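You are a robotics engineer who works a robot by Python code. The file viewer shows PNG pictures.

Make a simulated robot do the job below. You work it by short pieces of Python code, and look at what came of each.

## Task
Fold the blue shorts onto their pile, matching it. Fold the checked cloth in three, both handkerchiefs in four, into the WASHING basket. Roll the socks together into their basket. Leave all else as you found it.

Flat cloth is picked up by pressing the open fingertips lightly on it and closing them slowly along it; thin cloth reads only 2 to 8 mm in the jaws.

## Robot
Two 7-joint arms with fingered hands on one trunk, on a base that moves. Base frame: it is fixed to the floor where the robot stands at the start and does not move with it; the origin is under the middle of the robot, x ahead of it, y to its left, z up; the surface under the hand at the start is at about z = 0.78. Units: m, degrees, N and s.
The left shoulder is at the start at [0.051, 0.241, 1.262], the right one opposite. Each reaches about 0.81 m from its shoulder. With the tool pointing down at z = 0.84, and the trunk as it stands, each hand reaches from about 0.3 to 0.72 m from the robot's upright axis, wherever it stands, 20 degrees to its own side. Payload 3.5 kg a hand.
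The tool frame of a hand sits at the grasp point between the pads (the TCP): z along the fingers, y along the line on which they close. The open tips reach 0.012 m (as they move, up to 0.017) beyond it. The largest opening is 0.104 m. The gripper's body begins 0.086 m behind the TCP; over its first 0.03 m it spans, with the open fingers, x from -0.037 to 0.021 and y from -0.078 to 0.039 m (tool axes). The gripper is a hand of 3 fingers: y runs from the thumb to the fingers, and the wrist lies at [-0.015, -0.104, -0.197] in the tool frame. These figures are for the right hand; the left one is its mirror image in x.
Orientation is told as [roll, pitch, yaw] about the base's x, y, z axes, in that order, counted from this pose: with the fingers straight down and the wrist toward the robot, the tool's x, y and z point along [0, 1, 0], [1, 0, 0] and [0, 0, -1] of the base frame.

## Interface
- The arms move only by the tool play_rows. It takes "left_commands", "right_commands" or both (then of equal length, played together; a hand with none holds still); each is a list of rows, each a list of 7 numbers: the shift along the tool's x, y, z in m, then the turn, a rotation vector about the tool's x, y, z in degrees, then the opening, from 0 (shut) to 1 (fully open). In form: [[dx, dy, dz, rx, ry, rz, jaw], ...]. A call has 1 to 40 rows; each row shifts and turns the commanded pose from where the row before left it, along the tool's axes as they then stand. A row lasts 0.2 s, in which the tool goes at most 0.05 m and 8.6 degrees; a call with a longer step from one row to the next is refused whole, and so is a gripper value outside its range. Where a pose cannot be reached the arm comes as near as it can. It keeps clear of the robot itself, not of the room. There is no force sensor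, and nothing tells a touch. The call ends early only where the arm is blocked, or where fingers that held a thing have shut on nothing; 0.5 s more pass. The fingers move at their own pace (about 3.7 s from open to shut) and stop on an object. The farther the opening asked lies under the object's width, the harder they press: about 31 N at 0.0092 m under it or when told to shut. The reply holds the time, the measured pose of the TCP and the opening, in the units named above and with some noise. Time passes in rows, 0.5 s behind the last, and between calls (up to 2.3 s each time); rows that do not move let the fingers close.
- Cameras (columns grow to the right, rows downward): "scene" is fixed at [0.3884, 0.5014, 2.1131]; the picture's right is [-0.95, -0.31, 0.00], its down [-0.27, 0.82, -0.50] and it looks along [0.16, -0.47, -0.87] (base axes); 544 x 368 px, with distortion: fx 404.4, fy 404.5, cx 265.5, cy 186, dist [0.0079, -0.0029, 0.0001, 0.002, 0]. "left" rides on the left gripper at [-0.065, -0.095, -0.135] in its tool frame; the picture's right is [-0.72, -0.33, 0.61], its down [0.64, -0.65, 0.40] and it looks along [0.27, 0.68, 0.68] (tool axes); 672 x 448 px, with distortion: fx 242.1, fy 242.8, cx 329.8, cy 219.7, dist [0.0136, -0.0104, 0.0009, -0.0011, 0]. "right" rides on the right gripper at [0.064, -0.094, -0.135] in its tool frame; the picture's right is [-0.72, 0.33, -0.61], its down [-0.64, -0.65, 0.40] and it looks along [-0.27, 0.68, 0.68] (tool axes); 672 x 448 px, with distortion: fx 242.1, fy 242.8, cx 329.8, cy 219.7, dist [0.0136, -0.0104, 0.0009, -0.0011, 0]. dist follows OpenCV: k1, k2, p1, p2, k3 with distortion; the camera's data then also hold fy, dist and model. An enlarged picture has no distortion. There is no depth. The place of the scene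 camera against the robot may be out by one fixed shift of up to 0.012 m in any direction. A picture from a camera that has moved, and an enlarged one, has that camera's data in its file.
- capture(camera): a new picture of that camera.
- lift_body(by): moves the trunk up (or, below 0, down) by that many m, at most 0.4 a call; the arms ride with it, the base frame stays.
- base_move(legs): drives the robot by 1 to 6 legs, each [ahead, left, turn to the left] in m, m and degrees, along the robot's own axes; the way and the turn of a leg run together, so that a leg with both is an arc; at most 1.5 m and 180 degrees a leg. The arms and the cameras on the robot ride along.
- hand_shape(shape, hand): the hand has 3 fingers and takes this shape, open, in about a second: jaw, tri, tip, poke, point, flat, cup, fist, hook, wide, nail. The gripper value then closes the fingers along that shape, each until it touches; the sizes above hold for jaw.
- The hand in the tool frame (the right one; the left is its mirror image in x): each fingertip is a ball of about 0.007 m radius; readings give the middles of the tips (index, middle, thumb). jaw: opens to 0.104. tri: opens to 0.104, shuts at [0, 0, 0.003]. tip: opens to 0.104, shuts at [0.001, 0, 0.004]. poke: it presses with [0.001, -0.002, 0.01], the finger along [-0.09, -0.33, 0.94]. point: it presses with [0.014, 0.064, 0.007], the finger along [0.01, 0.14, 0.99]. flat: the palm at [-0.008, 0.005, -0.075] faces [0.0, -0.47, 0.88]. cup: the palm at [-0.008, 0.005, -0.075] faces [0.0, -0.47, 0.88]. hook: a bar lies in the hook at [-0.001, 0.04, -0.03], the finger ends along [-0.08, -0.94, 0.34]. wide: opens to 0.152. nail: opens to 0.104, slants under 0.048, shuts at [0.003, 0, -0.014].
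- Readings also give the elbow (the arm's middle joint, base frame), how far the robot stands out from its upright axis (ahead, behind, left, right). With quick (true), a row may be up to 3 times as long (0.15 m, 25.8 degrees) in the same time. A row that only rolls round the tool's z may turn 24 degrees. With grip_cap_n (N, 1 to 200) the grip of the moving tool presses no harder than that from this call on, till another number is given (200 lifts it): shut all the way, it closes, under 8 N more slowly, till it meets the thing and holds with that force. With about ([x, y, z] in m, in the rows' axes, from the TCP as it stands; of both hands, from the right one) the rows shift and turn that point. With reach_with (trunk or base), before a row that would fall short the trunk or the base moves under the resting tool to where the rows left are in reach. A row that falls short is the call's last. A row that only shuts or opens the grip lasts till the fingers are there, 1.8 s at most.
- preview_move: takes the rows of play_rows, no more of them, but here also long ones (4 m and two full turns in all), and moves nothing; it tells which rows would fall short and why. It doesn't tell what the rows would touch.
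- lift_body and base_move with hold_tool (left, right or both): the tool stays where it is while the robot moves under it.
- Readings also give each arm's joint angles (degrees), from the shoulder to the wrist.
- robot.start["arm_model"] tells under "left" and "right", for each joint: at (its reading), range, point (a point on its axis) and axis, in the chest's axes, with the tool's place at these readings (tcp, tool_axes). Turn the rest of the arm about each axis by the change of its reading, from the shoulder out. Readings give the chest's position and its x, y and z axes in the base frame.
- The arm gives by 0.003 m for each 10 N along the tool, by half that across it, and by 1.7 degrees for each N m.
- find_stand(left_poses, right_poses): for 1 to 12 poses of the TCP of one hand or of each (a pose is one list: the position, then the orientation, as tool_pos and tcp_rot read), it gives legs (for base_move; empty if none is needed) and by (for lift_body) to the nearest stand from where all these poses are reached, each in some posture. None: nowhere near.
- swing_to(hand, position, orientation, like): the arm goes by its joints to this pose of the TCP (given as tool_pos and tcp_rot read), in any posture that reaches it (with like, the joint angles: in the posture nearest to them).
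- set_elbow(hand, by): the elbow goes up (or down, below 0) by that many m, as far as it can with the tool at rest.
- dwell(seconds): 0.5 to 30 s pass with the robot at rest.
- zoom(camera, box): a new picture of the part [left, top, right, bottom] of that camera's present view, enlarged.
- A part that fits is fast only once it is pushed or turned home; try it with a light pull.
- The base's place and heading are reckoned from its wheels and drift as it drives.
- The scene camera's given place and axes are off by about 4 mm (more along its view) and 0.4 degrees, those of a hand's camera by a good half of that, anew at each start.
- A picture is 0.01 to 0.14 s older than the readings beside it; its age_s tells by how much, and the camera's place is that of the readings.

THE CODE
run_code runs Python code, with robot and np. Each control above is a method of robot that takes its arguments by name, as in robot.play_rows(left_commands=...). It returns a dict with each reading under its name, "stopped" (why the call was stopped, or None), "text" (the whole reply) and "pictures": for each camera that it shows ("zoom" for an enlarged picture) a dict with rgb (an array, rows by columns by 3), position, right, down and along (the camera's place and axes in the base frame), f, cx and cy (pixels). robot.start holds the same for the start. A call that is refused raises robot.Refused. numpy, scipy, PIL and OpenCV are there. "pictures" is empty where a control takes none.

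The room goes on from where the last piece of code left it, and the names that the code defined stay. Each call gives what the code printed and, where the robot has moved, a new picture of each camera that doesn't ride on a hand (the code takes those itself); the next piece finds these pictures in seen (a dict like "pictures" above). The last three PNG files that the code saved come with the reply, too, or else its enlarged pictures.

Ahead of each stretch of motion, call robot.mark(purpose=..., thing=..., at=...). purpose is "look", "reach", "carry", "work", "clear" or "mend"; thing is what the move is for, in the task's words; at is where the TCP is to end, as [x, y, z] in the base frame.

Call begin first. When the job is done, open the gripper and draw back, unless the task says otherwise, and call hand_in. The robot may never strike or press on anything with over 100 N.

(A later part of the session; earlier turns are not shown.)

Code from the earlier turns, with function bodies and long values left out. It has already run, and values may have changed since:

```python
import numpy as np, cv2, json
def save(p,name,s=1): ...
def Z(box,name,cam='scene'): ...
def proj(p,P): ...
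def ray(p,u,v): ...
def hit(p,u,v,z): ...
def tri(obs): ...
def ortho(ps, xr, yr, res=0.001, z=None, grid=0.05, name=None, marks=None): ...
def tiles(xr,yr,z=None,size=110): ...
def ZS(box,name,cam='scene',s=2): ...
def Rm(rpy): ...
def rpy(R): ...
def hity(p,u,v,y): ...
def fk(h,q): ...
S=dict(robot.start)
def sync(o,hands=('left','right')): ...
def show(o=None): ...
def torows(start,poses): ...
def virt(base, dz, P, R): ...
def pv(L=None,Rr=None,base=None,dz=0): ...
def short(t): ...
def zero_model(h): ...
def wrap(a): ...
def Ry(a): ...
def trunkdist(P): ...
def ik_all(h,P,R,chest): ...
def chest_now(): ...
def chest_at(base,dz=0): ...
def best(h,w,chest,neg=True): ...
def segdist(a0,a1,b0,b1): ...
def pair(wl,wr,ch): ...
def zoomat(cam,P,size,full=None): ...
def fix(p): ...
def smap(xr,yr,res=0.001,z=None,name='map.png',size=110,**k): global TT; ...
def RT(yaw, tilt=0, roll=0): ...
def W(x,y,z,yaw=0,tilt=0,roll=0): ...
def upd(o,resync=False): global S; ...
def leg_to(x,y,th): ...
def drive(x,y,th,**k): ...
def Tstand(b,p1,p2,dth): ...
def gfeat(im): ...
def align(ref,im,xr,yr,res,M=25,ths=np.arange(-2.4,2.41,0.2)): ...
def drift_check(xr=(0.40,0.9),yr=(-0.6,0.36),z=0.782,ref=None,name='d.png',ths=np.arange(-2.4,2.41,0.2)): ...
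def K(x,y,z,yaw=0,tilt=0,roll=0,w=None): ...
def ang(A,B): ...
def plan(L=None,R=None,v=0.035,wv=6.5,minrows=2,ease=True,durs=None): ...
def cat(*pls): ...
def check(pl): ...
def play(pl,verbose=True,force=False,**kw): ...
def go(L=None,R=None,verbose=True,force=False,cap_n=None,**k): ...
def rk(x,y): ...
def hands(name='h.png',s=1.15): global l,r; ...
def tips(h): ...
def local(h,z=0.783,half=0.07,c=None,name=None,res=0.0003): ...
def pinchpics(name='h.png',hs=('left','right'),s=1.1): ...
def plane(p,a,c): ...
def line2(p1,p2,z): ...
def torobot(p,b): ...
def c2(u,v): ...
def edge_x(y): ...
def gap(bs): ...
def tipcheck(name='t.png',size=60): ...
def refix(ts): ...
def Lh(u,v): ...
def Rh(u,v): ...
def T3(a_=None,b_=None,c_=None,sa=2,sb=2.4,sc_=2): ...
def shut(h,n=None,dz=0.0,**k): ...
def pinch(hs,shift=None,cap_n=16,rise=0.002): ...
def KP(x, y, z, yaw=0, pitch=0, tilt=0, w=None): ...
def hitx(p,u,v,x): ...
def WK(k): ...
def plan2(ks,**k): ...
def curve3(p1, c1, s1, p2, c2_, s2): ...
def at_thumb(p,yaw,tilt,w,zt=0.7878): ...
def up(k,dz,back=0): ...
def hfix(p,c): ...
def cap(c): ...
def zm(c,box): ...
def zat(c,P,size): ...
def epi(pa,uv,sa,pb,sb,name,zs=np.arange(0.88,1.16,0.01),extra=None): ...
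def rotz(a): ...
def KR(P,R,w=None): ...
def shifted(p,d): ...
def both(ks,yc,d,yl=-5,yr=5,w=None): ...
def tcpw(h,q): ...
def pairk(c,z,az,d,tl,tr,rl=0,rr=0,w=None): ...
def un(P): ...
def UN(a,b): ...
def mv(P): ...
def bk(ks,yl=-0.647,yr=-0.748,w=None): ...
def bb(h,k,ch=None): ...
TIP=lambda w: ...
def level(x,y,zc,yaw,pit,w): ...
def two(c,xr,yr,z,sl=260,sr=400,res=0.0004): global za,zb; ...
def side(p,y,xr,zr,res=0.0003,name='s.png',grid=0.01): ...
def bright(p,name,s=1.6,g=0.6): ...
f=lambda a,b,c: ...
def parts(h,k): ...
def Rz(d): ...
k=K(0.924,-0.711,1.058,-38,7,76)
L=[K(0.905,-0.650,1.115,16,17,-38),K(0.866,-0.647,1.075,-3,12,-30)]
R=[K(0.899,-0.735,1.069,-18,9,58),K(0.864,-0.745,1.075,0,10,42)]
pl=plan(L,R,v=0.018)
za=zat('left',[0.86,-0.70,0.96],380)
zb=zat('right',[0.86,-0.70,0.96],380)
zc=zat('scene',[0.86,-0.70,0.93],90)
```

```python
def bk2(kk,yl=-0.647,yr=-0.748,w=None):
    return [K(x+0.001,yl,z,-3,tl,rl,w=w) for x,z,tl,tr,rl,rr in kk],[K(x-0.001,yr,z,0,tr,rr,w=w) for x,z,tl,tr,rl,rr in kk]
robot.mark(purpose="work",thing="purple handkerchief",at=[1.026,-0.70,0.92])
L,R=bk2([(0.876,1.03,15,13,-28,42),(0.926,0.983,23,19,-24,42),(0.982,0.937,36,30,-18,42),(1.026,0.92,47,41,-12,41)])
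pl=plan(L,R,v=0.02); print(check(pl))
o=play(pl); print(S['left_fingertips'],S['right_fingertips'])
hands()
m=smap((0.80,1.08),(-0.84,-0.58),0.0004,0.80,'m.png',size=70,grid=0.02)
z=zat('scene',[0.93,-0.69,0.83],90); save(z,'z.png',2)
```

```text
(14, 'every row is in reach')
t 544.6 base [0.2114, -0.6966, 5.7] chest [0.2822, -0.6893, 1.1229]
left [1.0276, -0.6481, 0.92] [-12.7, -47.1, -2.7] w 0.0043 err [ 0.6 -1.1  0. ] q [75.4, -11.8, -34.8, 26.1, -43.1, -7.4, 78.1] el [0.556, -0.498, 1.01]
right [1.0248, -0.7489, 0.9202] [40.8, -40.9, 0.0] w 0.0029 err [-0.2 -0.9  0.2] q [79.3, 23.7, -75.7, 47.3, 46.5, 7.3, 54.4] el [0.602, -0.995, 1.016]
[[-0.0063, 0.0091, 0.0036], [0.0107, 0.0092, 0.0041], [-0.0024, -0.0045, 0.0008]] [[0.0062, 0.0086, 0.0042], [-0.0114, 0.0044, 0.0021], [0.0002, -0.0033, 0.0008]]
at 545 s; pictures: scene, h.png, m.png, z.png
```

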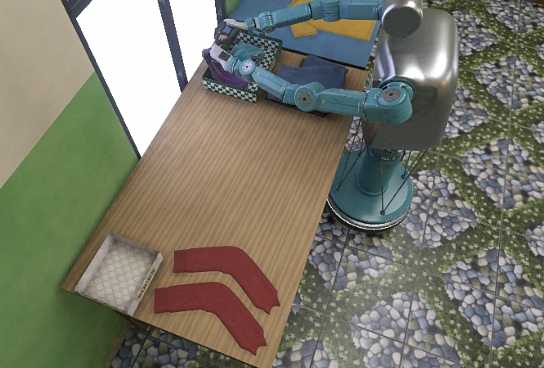

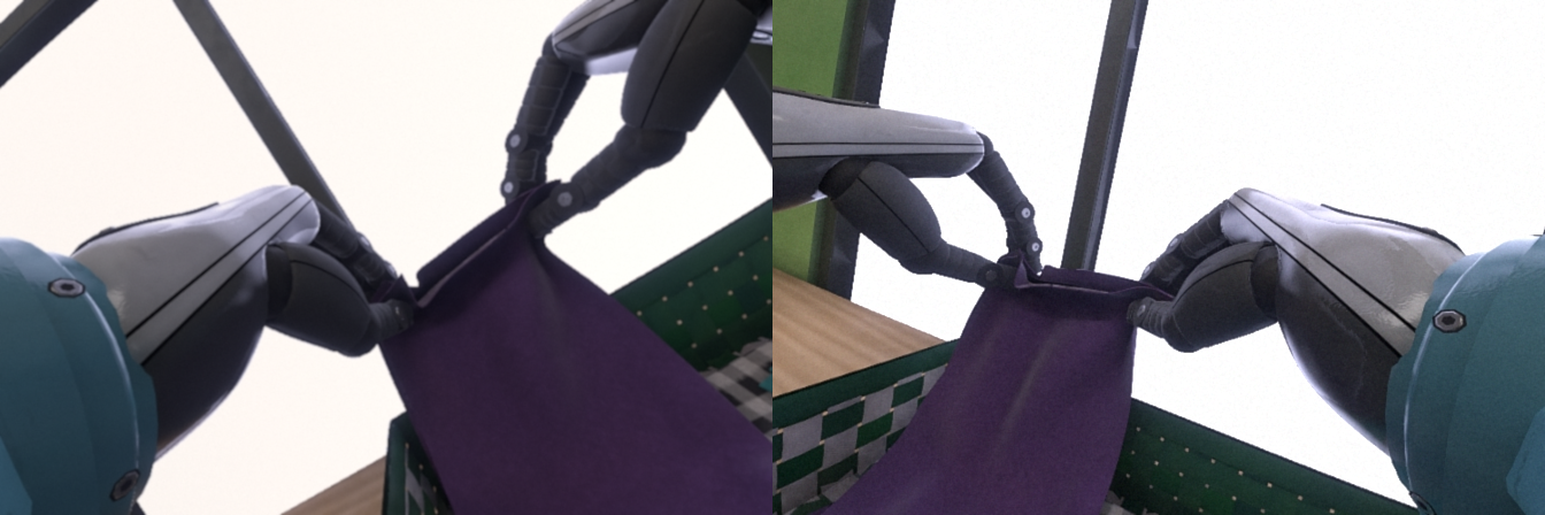

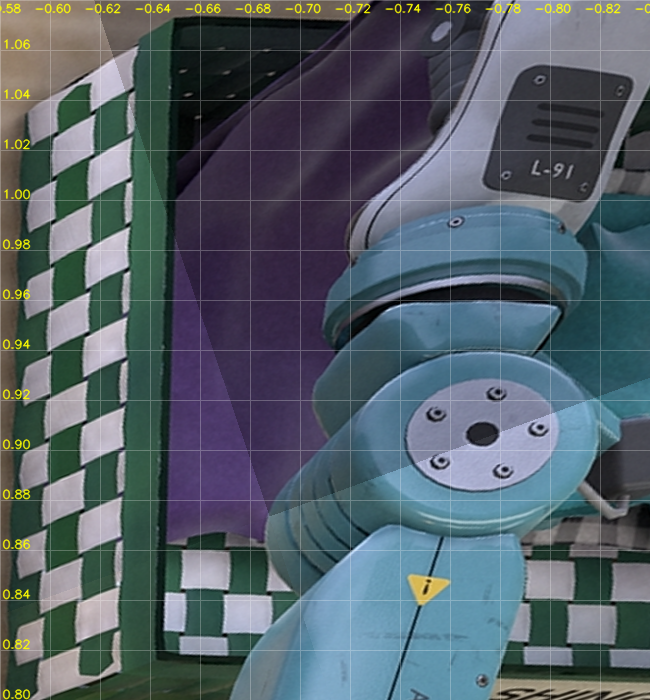

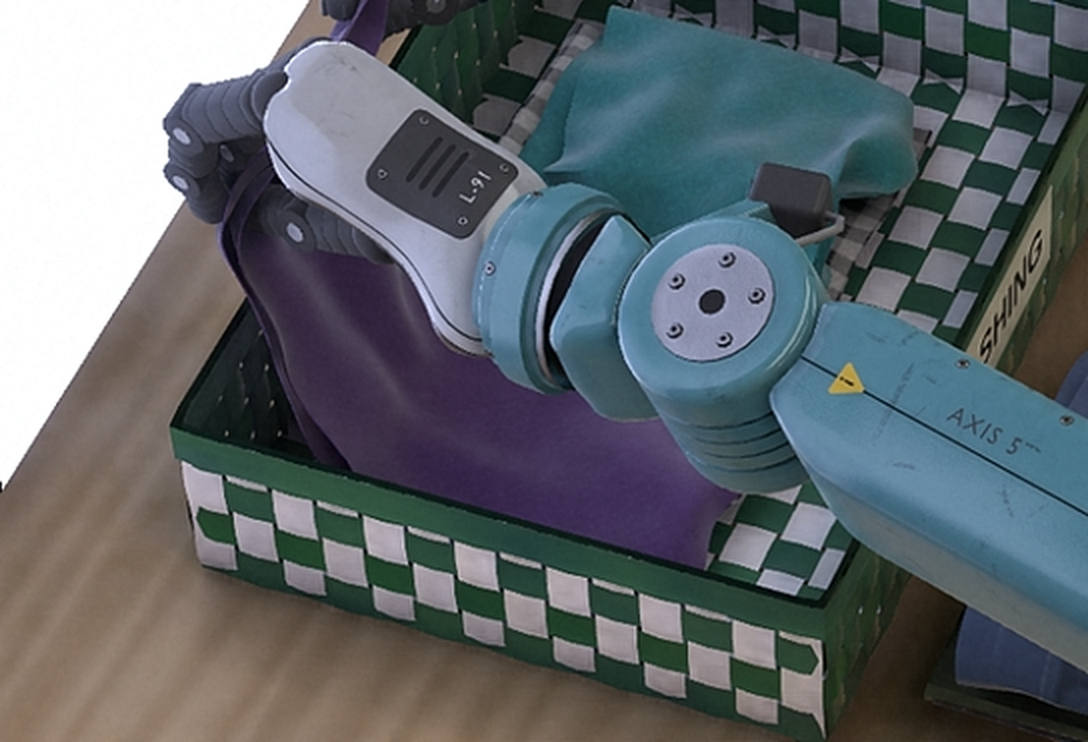

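```python
robot.mark(purpose="work",thing="purple handkerchief",at=[0.96,-0.70,0.85])
L,R=bk2([(1.018,0.884,45,37,-11,40),(0.995,0.864,40,32,-12,40),(0.96,0.85,34,27,-14,40)])
pl=plan(L,R,v=0.015); print(check(pl))
o=play(pl); print(S['left_fingertips'],S['right_fingertips'])
hands()
m=smap((0.80,1.08),(-0.84,-0.58),0.0004,0.80,'m.png',size=70,grid=0.02)
z=zat('scene',[0.96,-0.69,0.83],70); save(z,'z.png',2)
```

```text
(9, 'every row is in reach')
t 547.4 base [0.2115, -0.6966, 5.7] chest [0.2824, -0.6893, 1.1226]
left [0.9613, -0.6476, 0.8499] [-13.9, -34.2, -3.0] w 0.0043 err [ 0.3 -0.6 -0.1] q [70.1, 5.0, -64.3, 55.9, -1.5, -28.6, 69.5] el [0.541, -0.421, 0.97]
right [0.9587, -0.7492, 0.8498] [39.7, -27.2, 0.0] w 0.0029 err [-0.3 -1.2 -0.2] q [63.3, 29.3, -57.8, 68.0, 39.2, -13.2, 53.3] el [0.562, -1.03, 0.96]
[[-0.0056, 0.0073, 0.0043], [0.0107, 0.0092, 0.0041], [-0.0024, -0.0045, 0.0008]] [[0.0062, 0.0086, 0.0042], [-0.0114, 0.0044, 0.0021], [0.0002, -0.0033, 0.0008]]
at 548 s; pictures: scene, h.png, m.png, z.png
```

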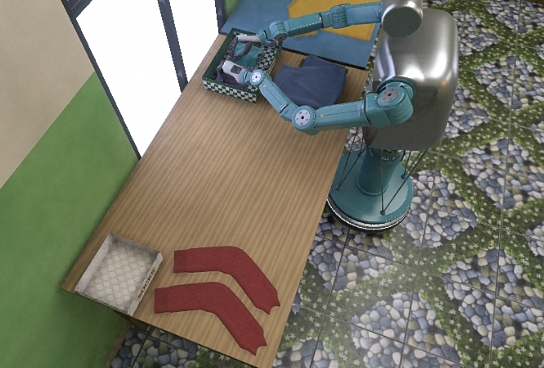

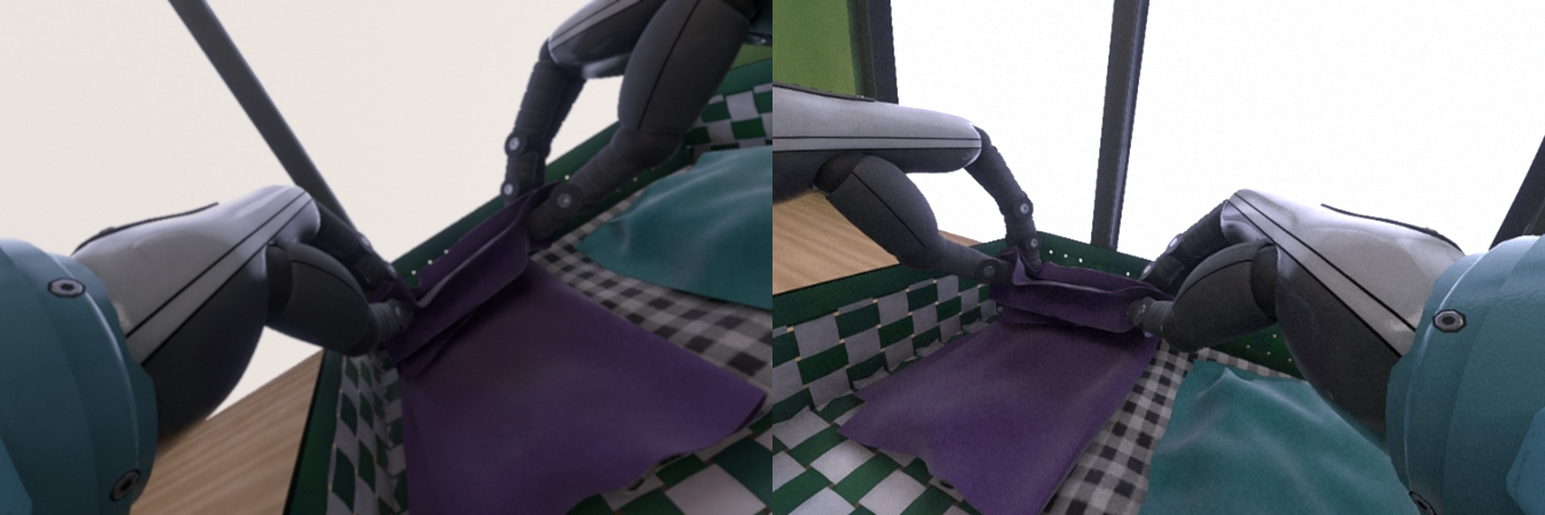

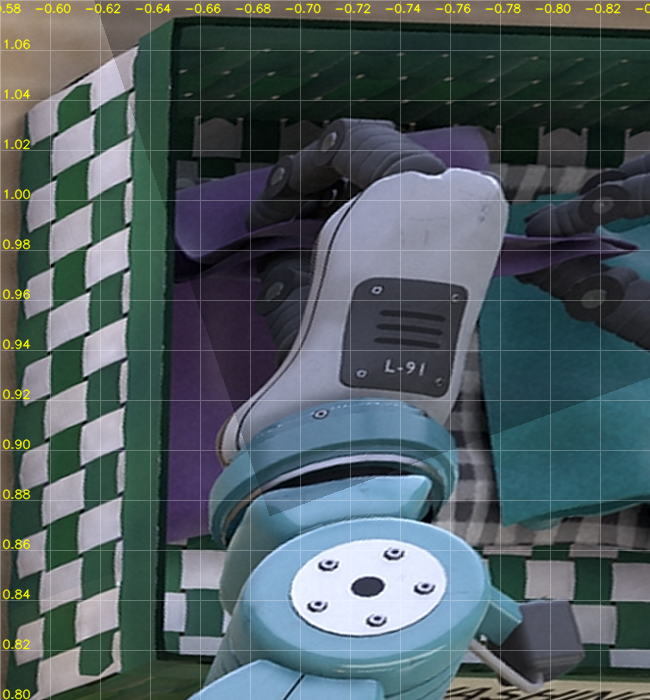

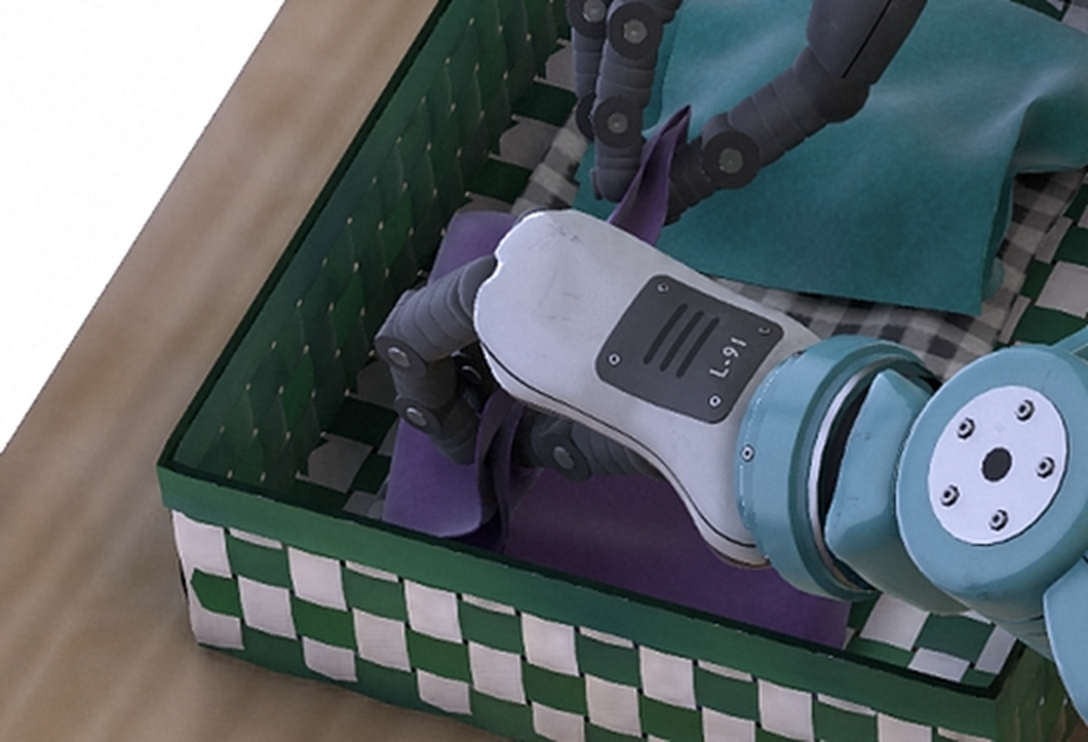

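```python
two([0.92,-0.70,0.80],(0.82,1.04),(-0.80,-0.60),0.80,440,420,0.0004)
bright(za,'za.png',g=0.7); bright(zb,'zb.png',g=0.7)
```

```text
at 548 s; pictures: ab.png, za.png, zb.png
```

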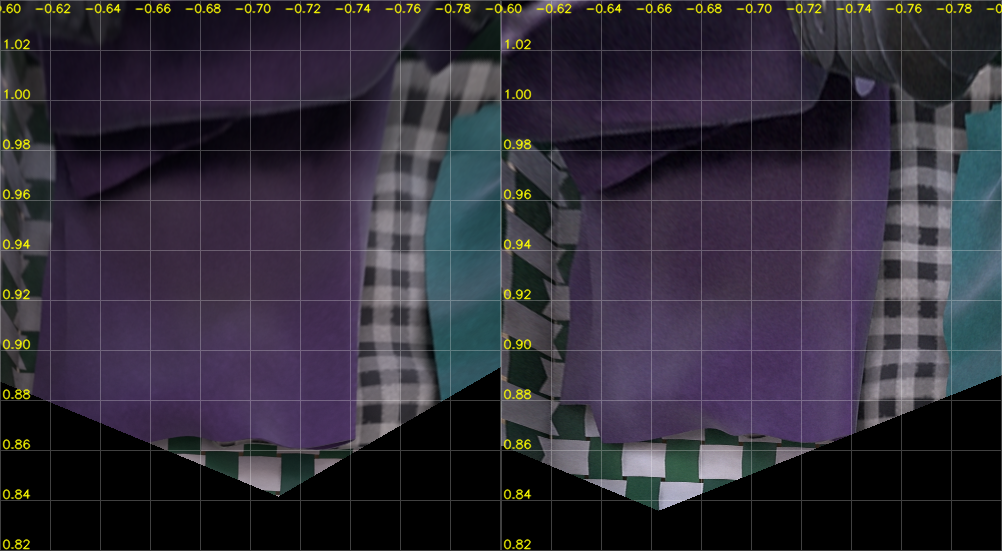

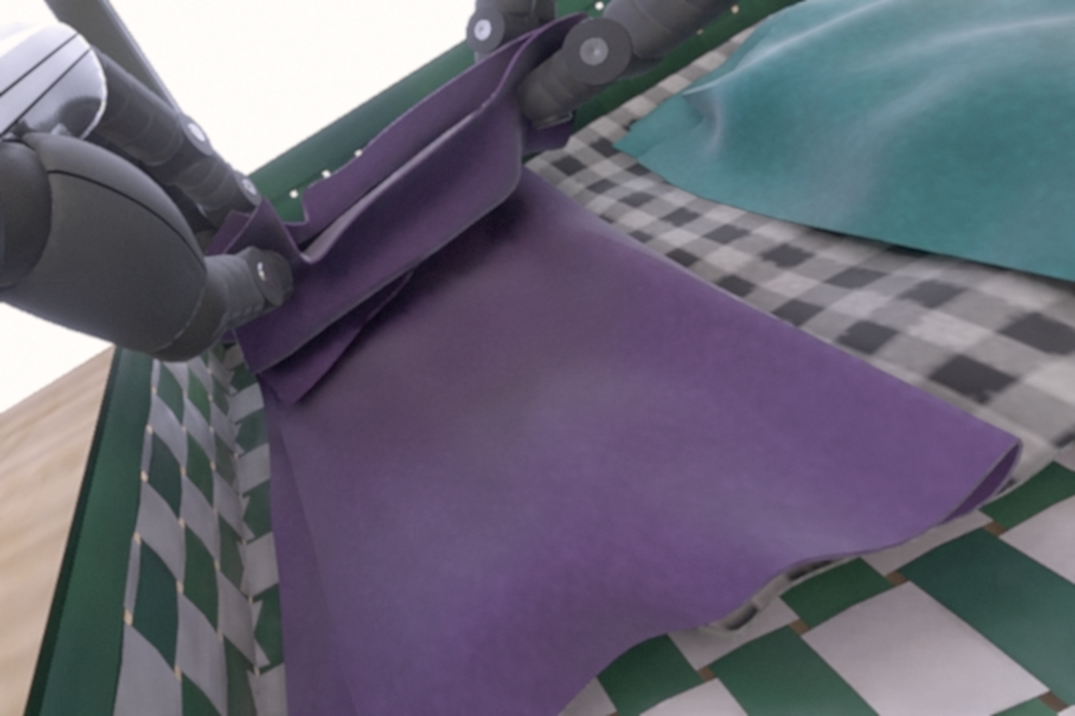

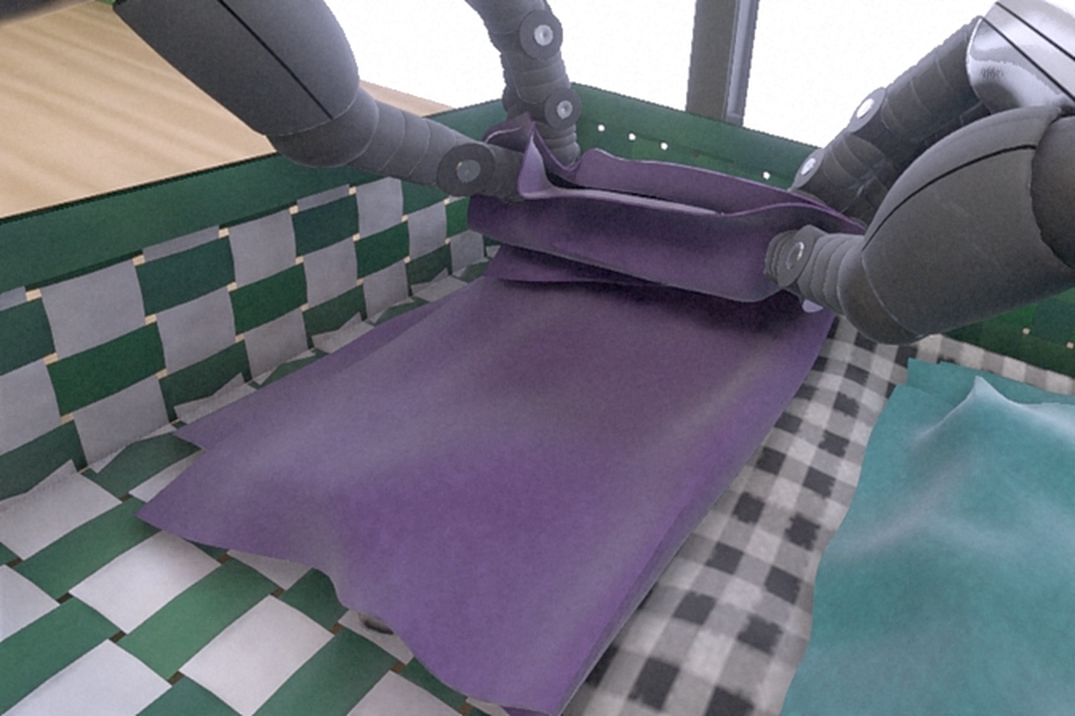

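```python
robot.mark(purpose="work",thing="purple handkerchief",at=[0.918,-0.692,0.826])
L,R=bk2([(0.938,0.835,30,23,-13,39),(0.918,0.826,27,20,-12,38)],yl=-0.642,yr=-0.743)
pl=plan(L,R,v=0.011); print(check(pl))
o=play(pl); print(S['left_fingertips'],S['right_fingertips'])
za=zat('left',[0.92,-0.69,0.815],300); zb=zat('right',[0.92,-0.69,0.815],280)
save(np.hstack([za['rgb'],zb['rgb']]),'h.png',1.15)
m=smap((0.80,1.08),(-0.84,-0.58),0.0004,0.805,'m.png',size=70,grid=0.02)
z=zat('scene',[0.95,-0.69,0.83],70); save(z,'z.png',2)
```

```text
(6, 'every row is in reach')
t 549.5 base [0.2115, -0.6966, 5.7] chest [0.2823, -0.6893, 1.1227]
left [0.9193, -0.6427, 0.8264] [-12.1, -26.9, -2.9] w 0.0043 err [ 0.3 -0.7  0.4] q [68.7, 10.4, -68.3, 68.3, 6.2, -40.2, 67.6] el [0.532, -0.3941, 0.963]
right [0.9165, -0.7442, 0.8255] [37.8, -20.1, 0.0] w 0.0029 err [-0.5 -1.2 -0.5] q [57.5, 31.4, -54.1, 79.0, 32.2, -24.8, 60.7] el [0.543, -1.043, 0.942]
[[-0.0056, 0.0073, 0.0043], [0.0107, 0.0092, 0.0041], [-0.0024, -0.0045, 0.0008]] [[0.0049, 0.009, 0.0039], [-0.0114, 0.0044, 0.0021], [0.0002, -0.0033, 0.0008]]
at 550 s; pictures: scene, h.png, m.png, z.png
```

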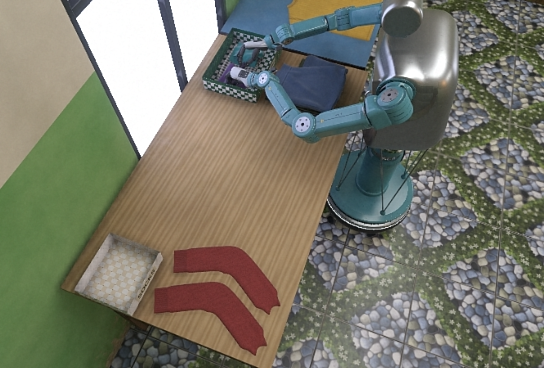

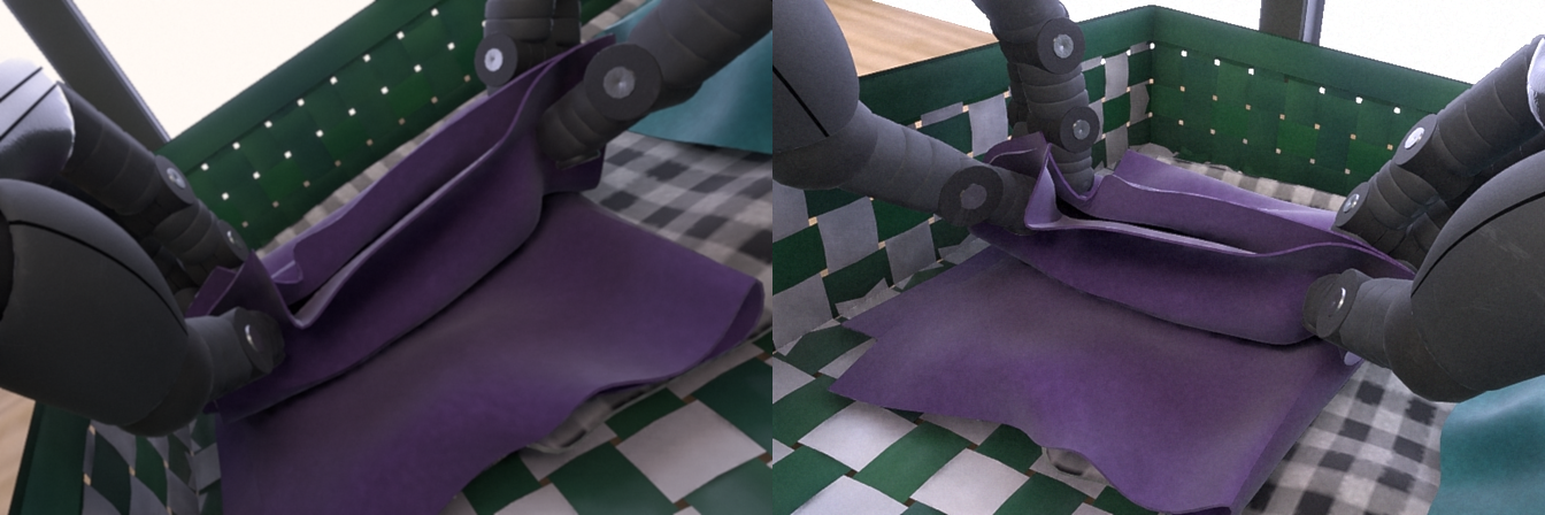

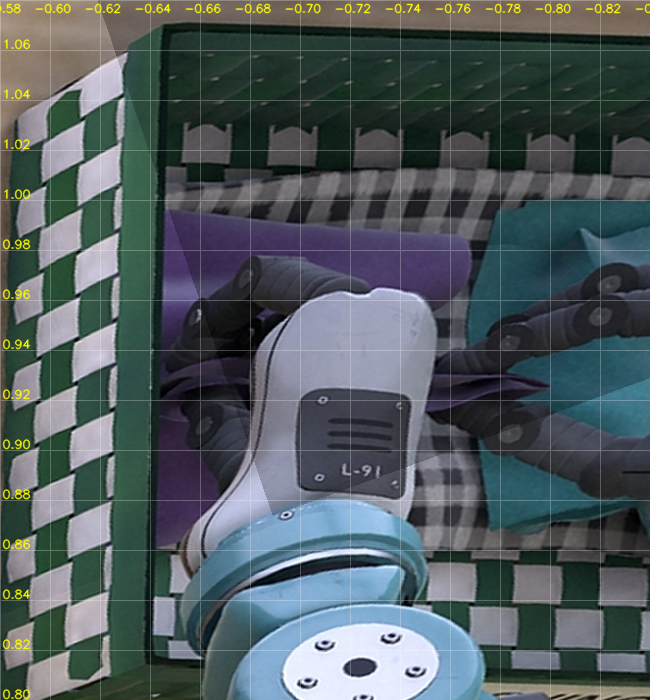

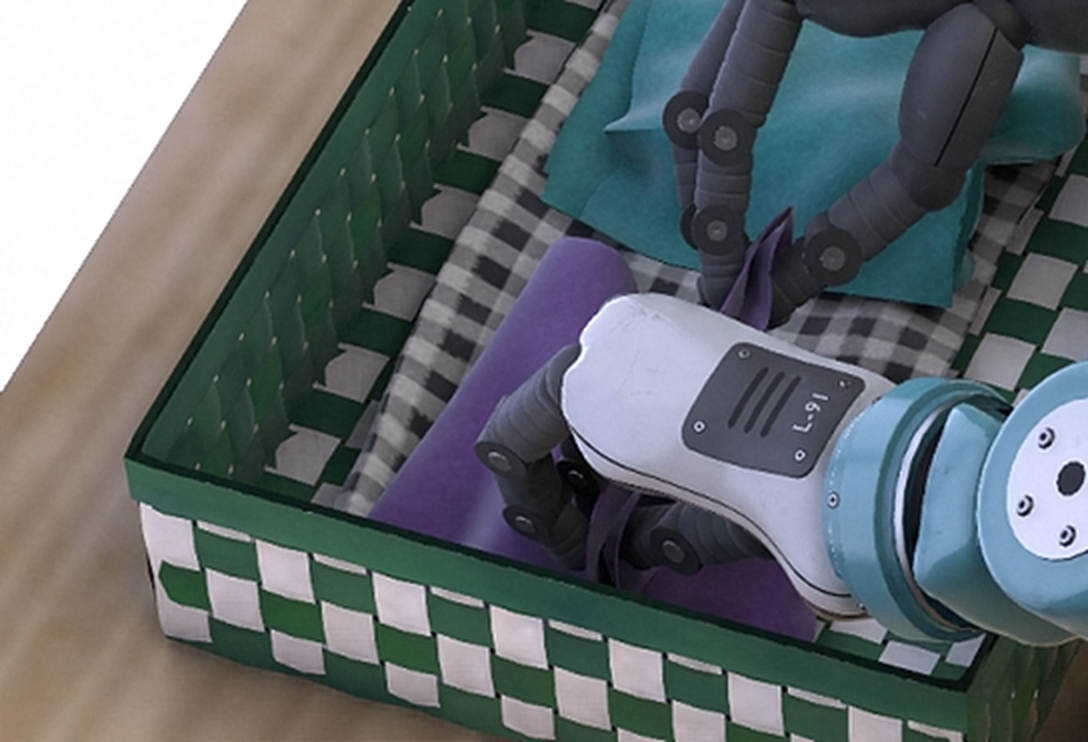

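```python
two([0.90,-0.69,0.80],(0.82,0.98),(-0.79,-0.60),0.797,400,340,0.00035)
bright(za,'za.png',g=0.7); bright(zb,'zb.png',g=0.7)
```

```text
at 550 s; pictures: ab.png, za.png, zb.png
```

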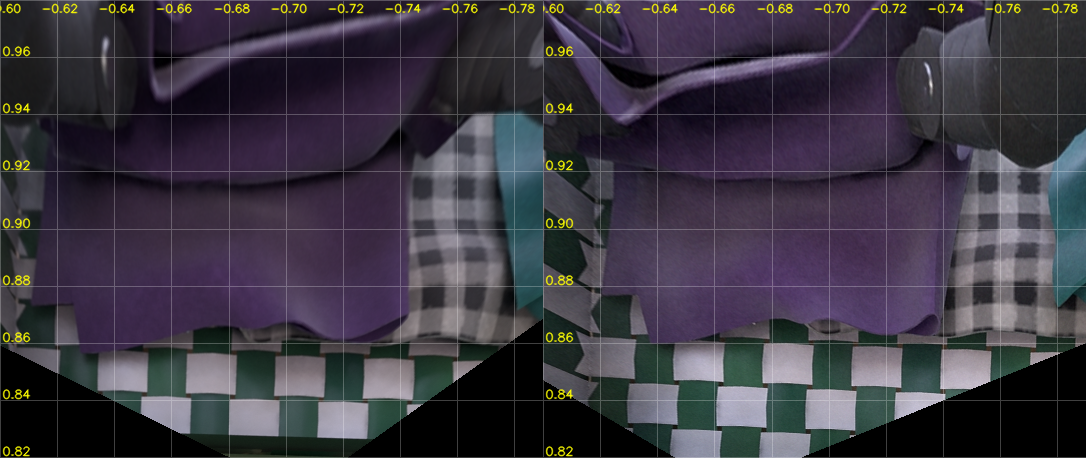

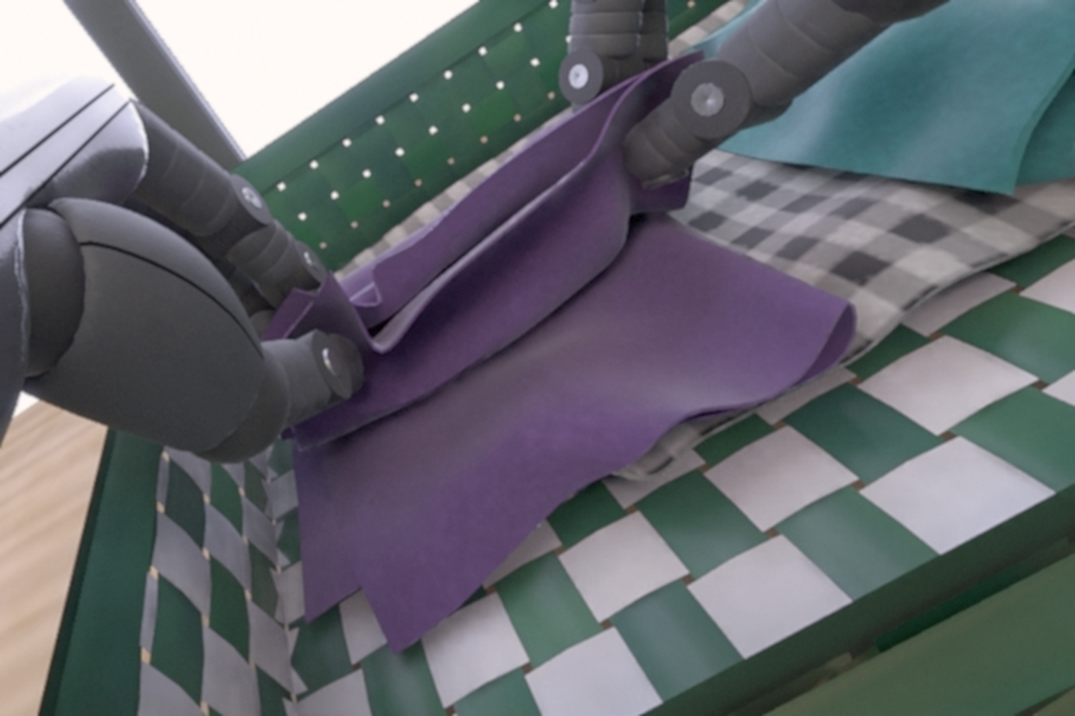

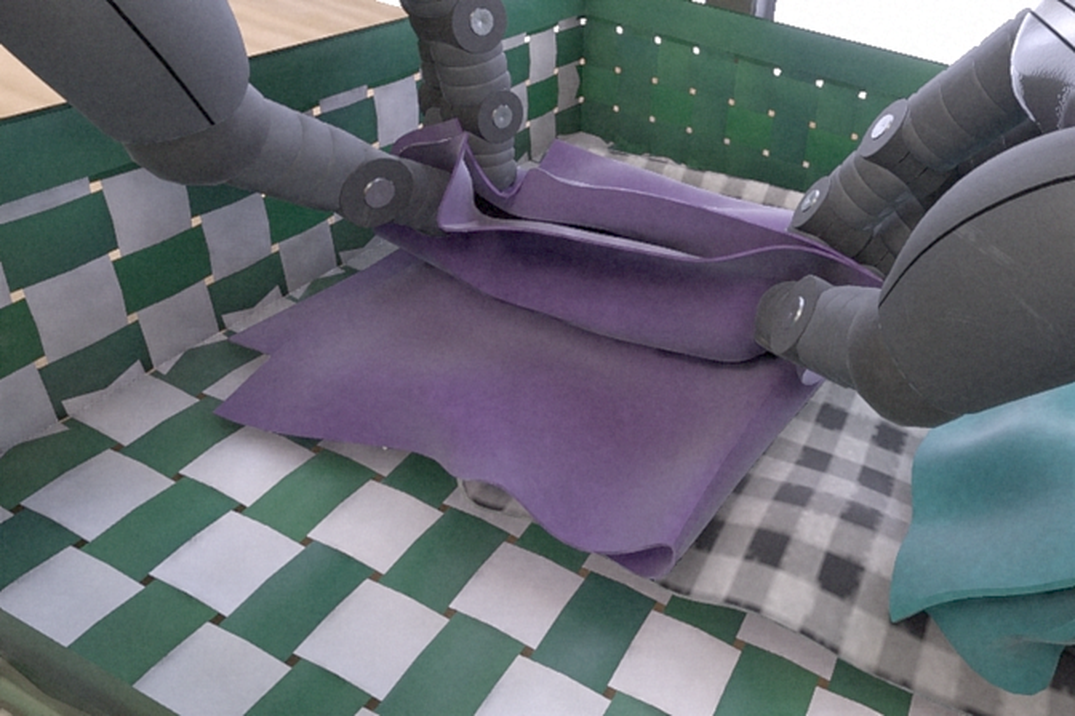

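```python
robot.mark(purpose="clear",thing="purple handkerchief",at=[0.875,-0.692,0.83])
L=[K(0.903,-0.642,0.826,-3,16,-10,w=0.028),K(0.874,-0.642,0.829,-3,2,-8,w=0.038)]
R=[K(0.901,-0.744,0.826,0,11,36,w=0.028),K(0.884,-0.758,0.834,0,3,31,w=0.036)]
pl=plan(L,R,v=0.01); print(check(pl))
o=play(pl)
za=zat('left',[0.90,-0.69,0.81],300); zb=zat('right',[0.90,-0.69,0.81],280)
save(np.hstack([za['rgb'],zb['rgb']]),'h.png',1.15)
z=zat('scene',[0.92,-0.69,0.82],70); save(z,'z.png',2)
```

```text
(10, 'every row is in reach')
t 552.3 base [0.2115, -0.6966, 5.7] chest [0.2823, -0.6892, 1.1227]
left [0.8744, -0.6423, 0.8296] [-7.9, -2.1, -2.9] w 0.0362 err [ 0.4 -0.3  0.6] q [78.0, 7.2, -68.6, 65.6, 37.3, -63.0, 51.0] el [0.556, -0.409, 1.006]
right [0.8833, -0.7591, 0.8345] [31.0, -3.0, 0.0] w 0.0348 err [-0.7 -1.1  0.5] q [65.4, 35.0, -57.8, 85.2, 46.8, -48.0, 60.4] el [0.559, -1.057, 0.976]
at 552 s; pictures: scene, h.png, z.png
```

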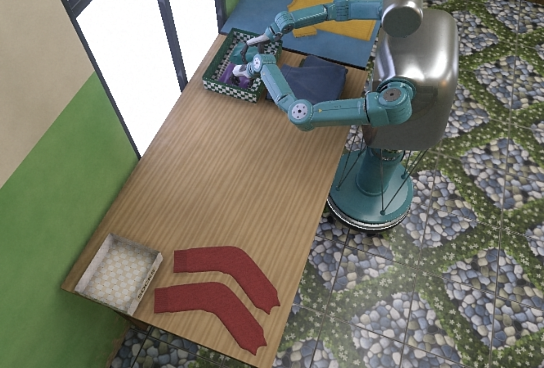

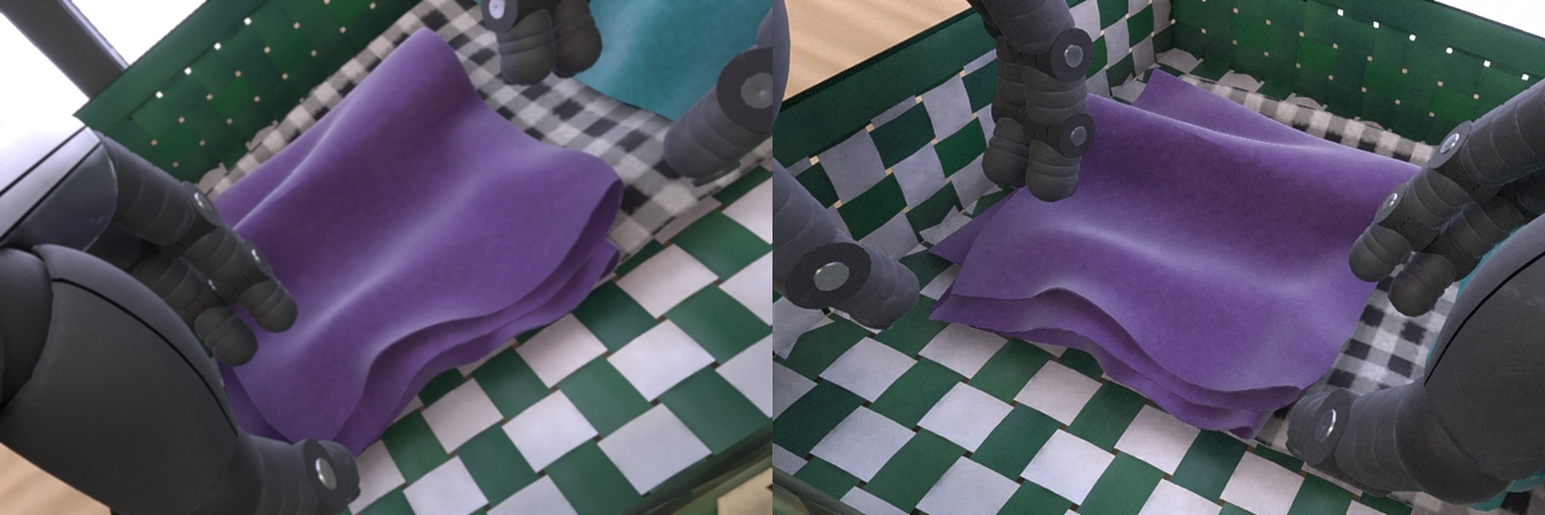

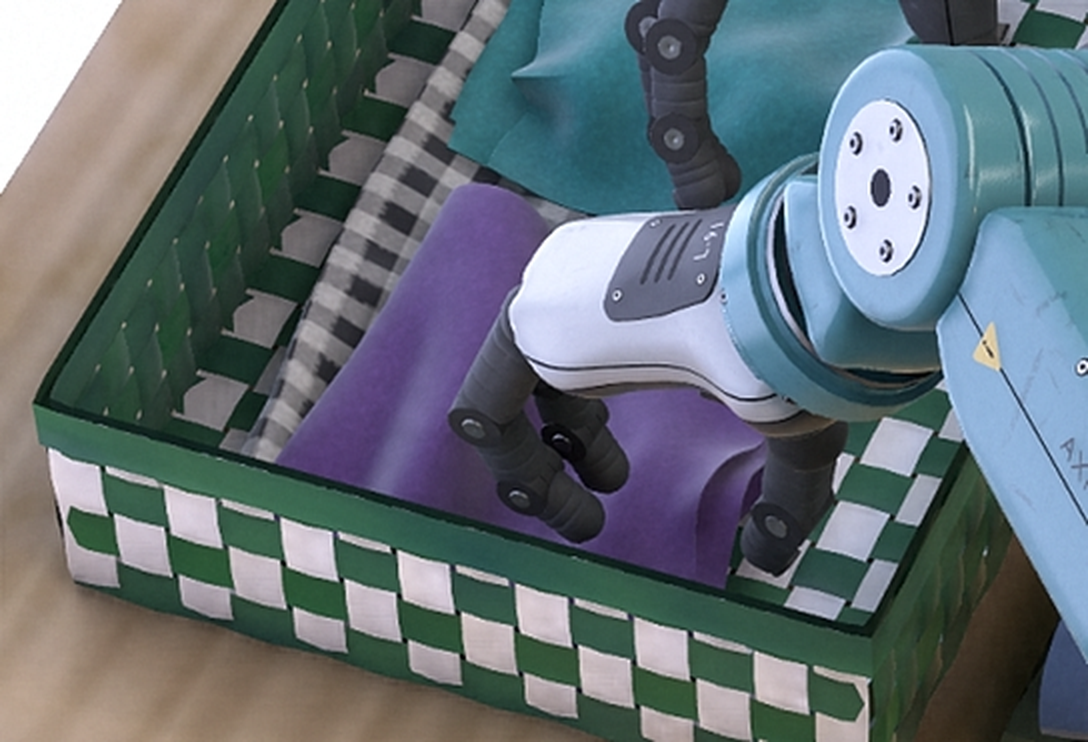

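```python
robot.mark(purpose="clear",thing="purple handkerchief",at=[0.86,-0.70,0.90])
L=[K(0.87,-0.635,0.86,-3,2,-8),K(0.855,-0.585,0.905,-8,5,-8)]
R=[K(0.885,-0.775,0.86,0,3,24),K(0.88,-0.80,0.895,2,5,12)]
pl=plan(L,R,v=0.022); print(check(pl))
o=play(pl)
two([0.92,-0.75,0.80],(0.82,1.03),(-0.93,-0.60),0.802,380,440,0.0005)
za=zat('left',[0.93,-0.69,0.80],220); zb=zat('right',[0.93,-0.69,0.80],220); zc=zat('scene',[0.93,-0.76,0.81],80)
save(np.hstack([za['rgb'],zb['rgb']]),'h.png',1.15); save(zc,'zc.png',2)
```

```text
(7, 'every row is in reach')
t 554.2 base [0.2114, -0.6966, 5.7] chest [0.2824, -0.6893, 1.1226]
left [0.8553, -0.5853, 0.9047] [-7.9, -5.0, -8.0] w 0.0362 err [ 0.3 -0.3 -0.3] q [81.4, 21.1, -64.6, 83.5, 45.5, -68.3, 45.5] el [0.545, -0.337, 1.029]
right [0.8797, -0.8015, 0.895] [12.0, -4.9, 2.2] w 0.0348 err [-0.3 -1.5  0. ] q [77.1, 37.7, -62.1, 92.6, 44.0, -67.9, 57.5] el [0.578, -1.067, 1.025]
at 554 s; pictures: scene, ab.png, h.png, zc.png
```

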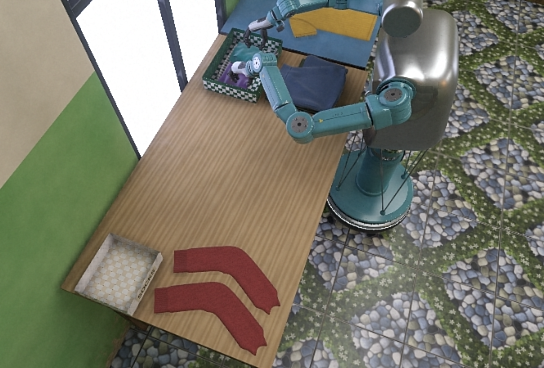

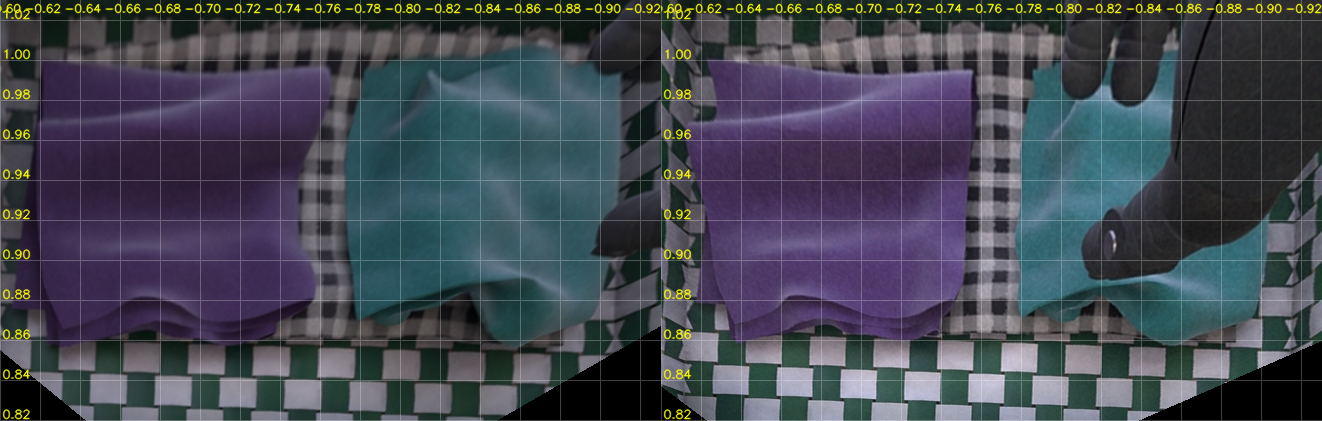

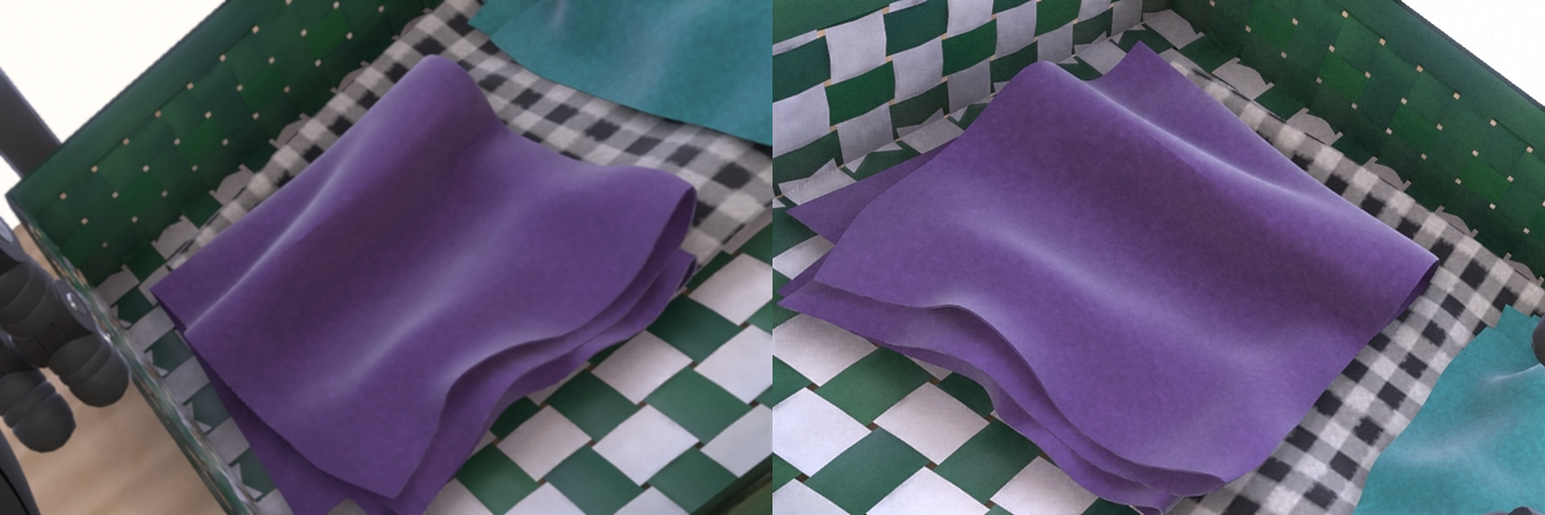

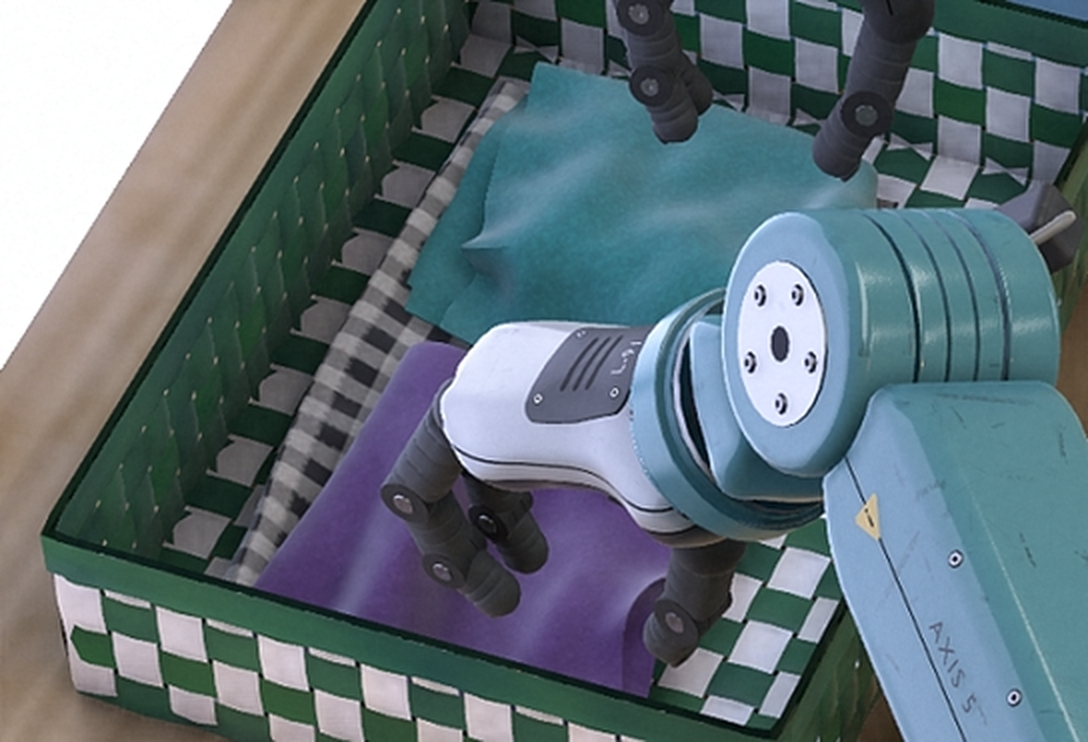

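```python
za=zat('left',[0.885,-0.83,0.81],130); zb=zat('right',[0.885,-0.83,0.81],170); zc=zat('scene',[0.89,-0.84,0.81],40)
bright(za,'za.png',g=0.75); bright(zb,'zb.png',g=0.75)
side(za,-0.83,(0.84,0.96),(0.78,0.86),res=0.00015)
print(za['position'],zb['position'])
```

```text
[ 0.7448 -0.6122  1.0397] [ 0.7714 -0.7689  1.0316]
at 554 s; pictures: za.png, zb.png, s.png
```

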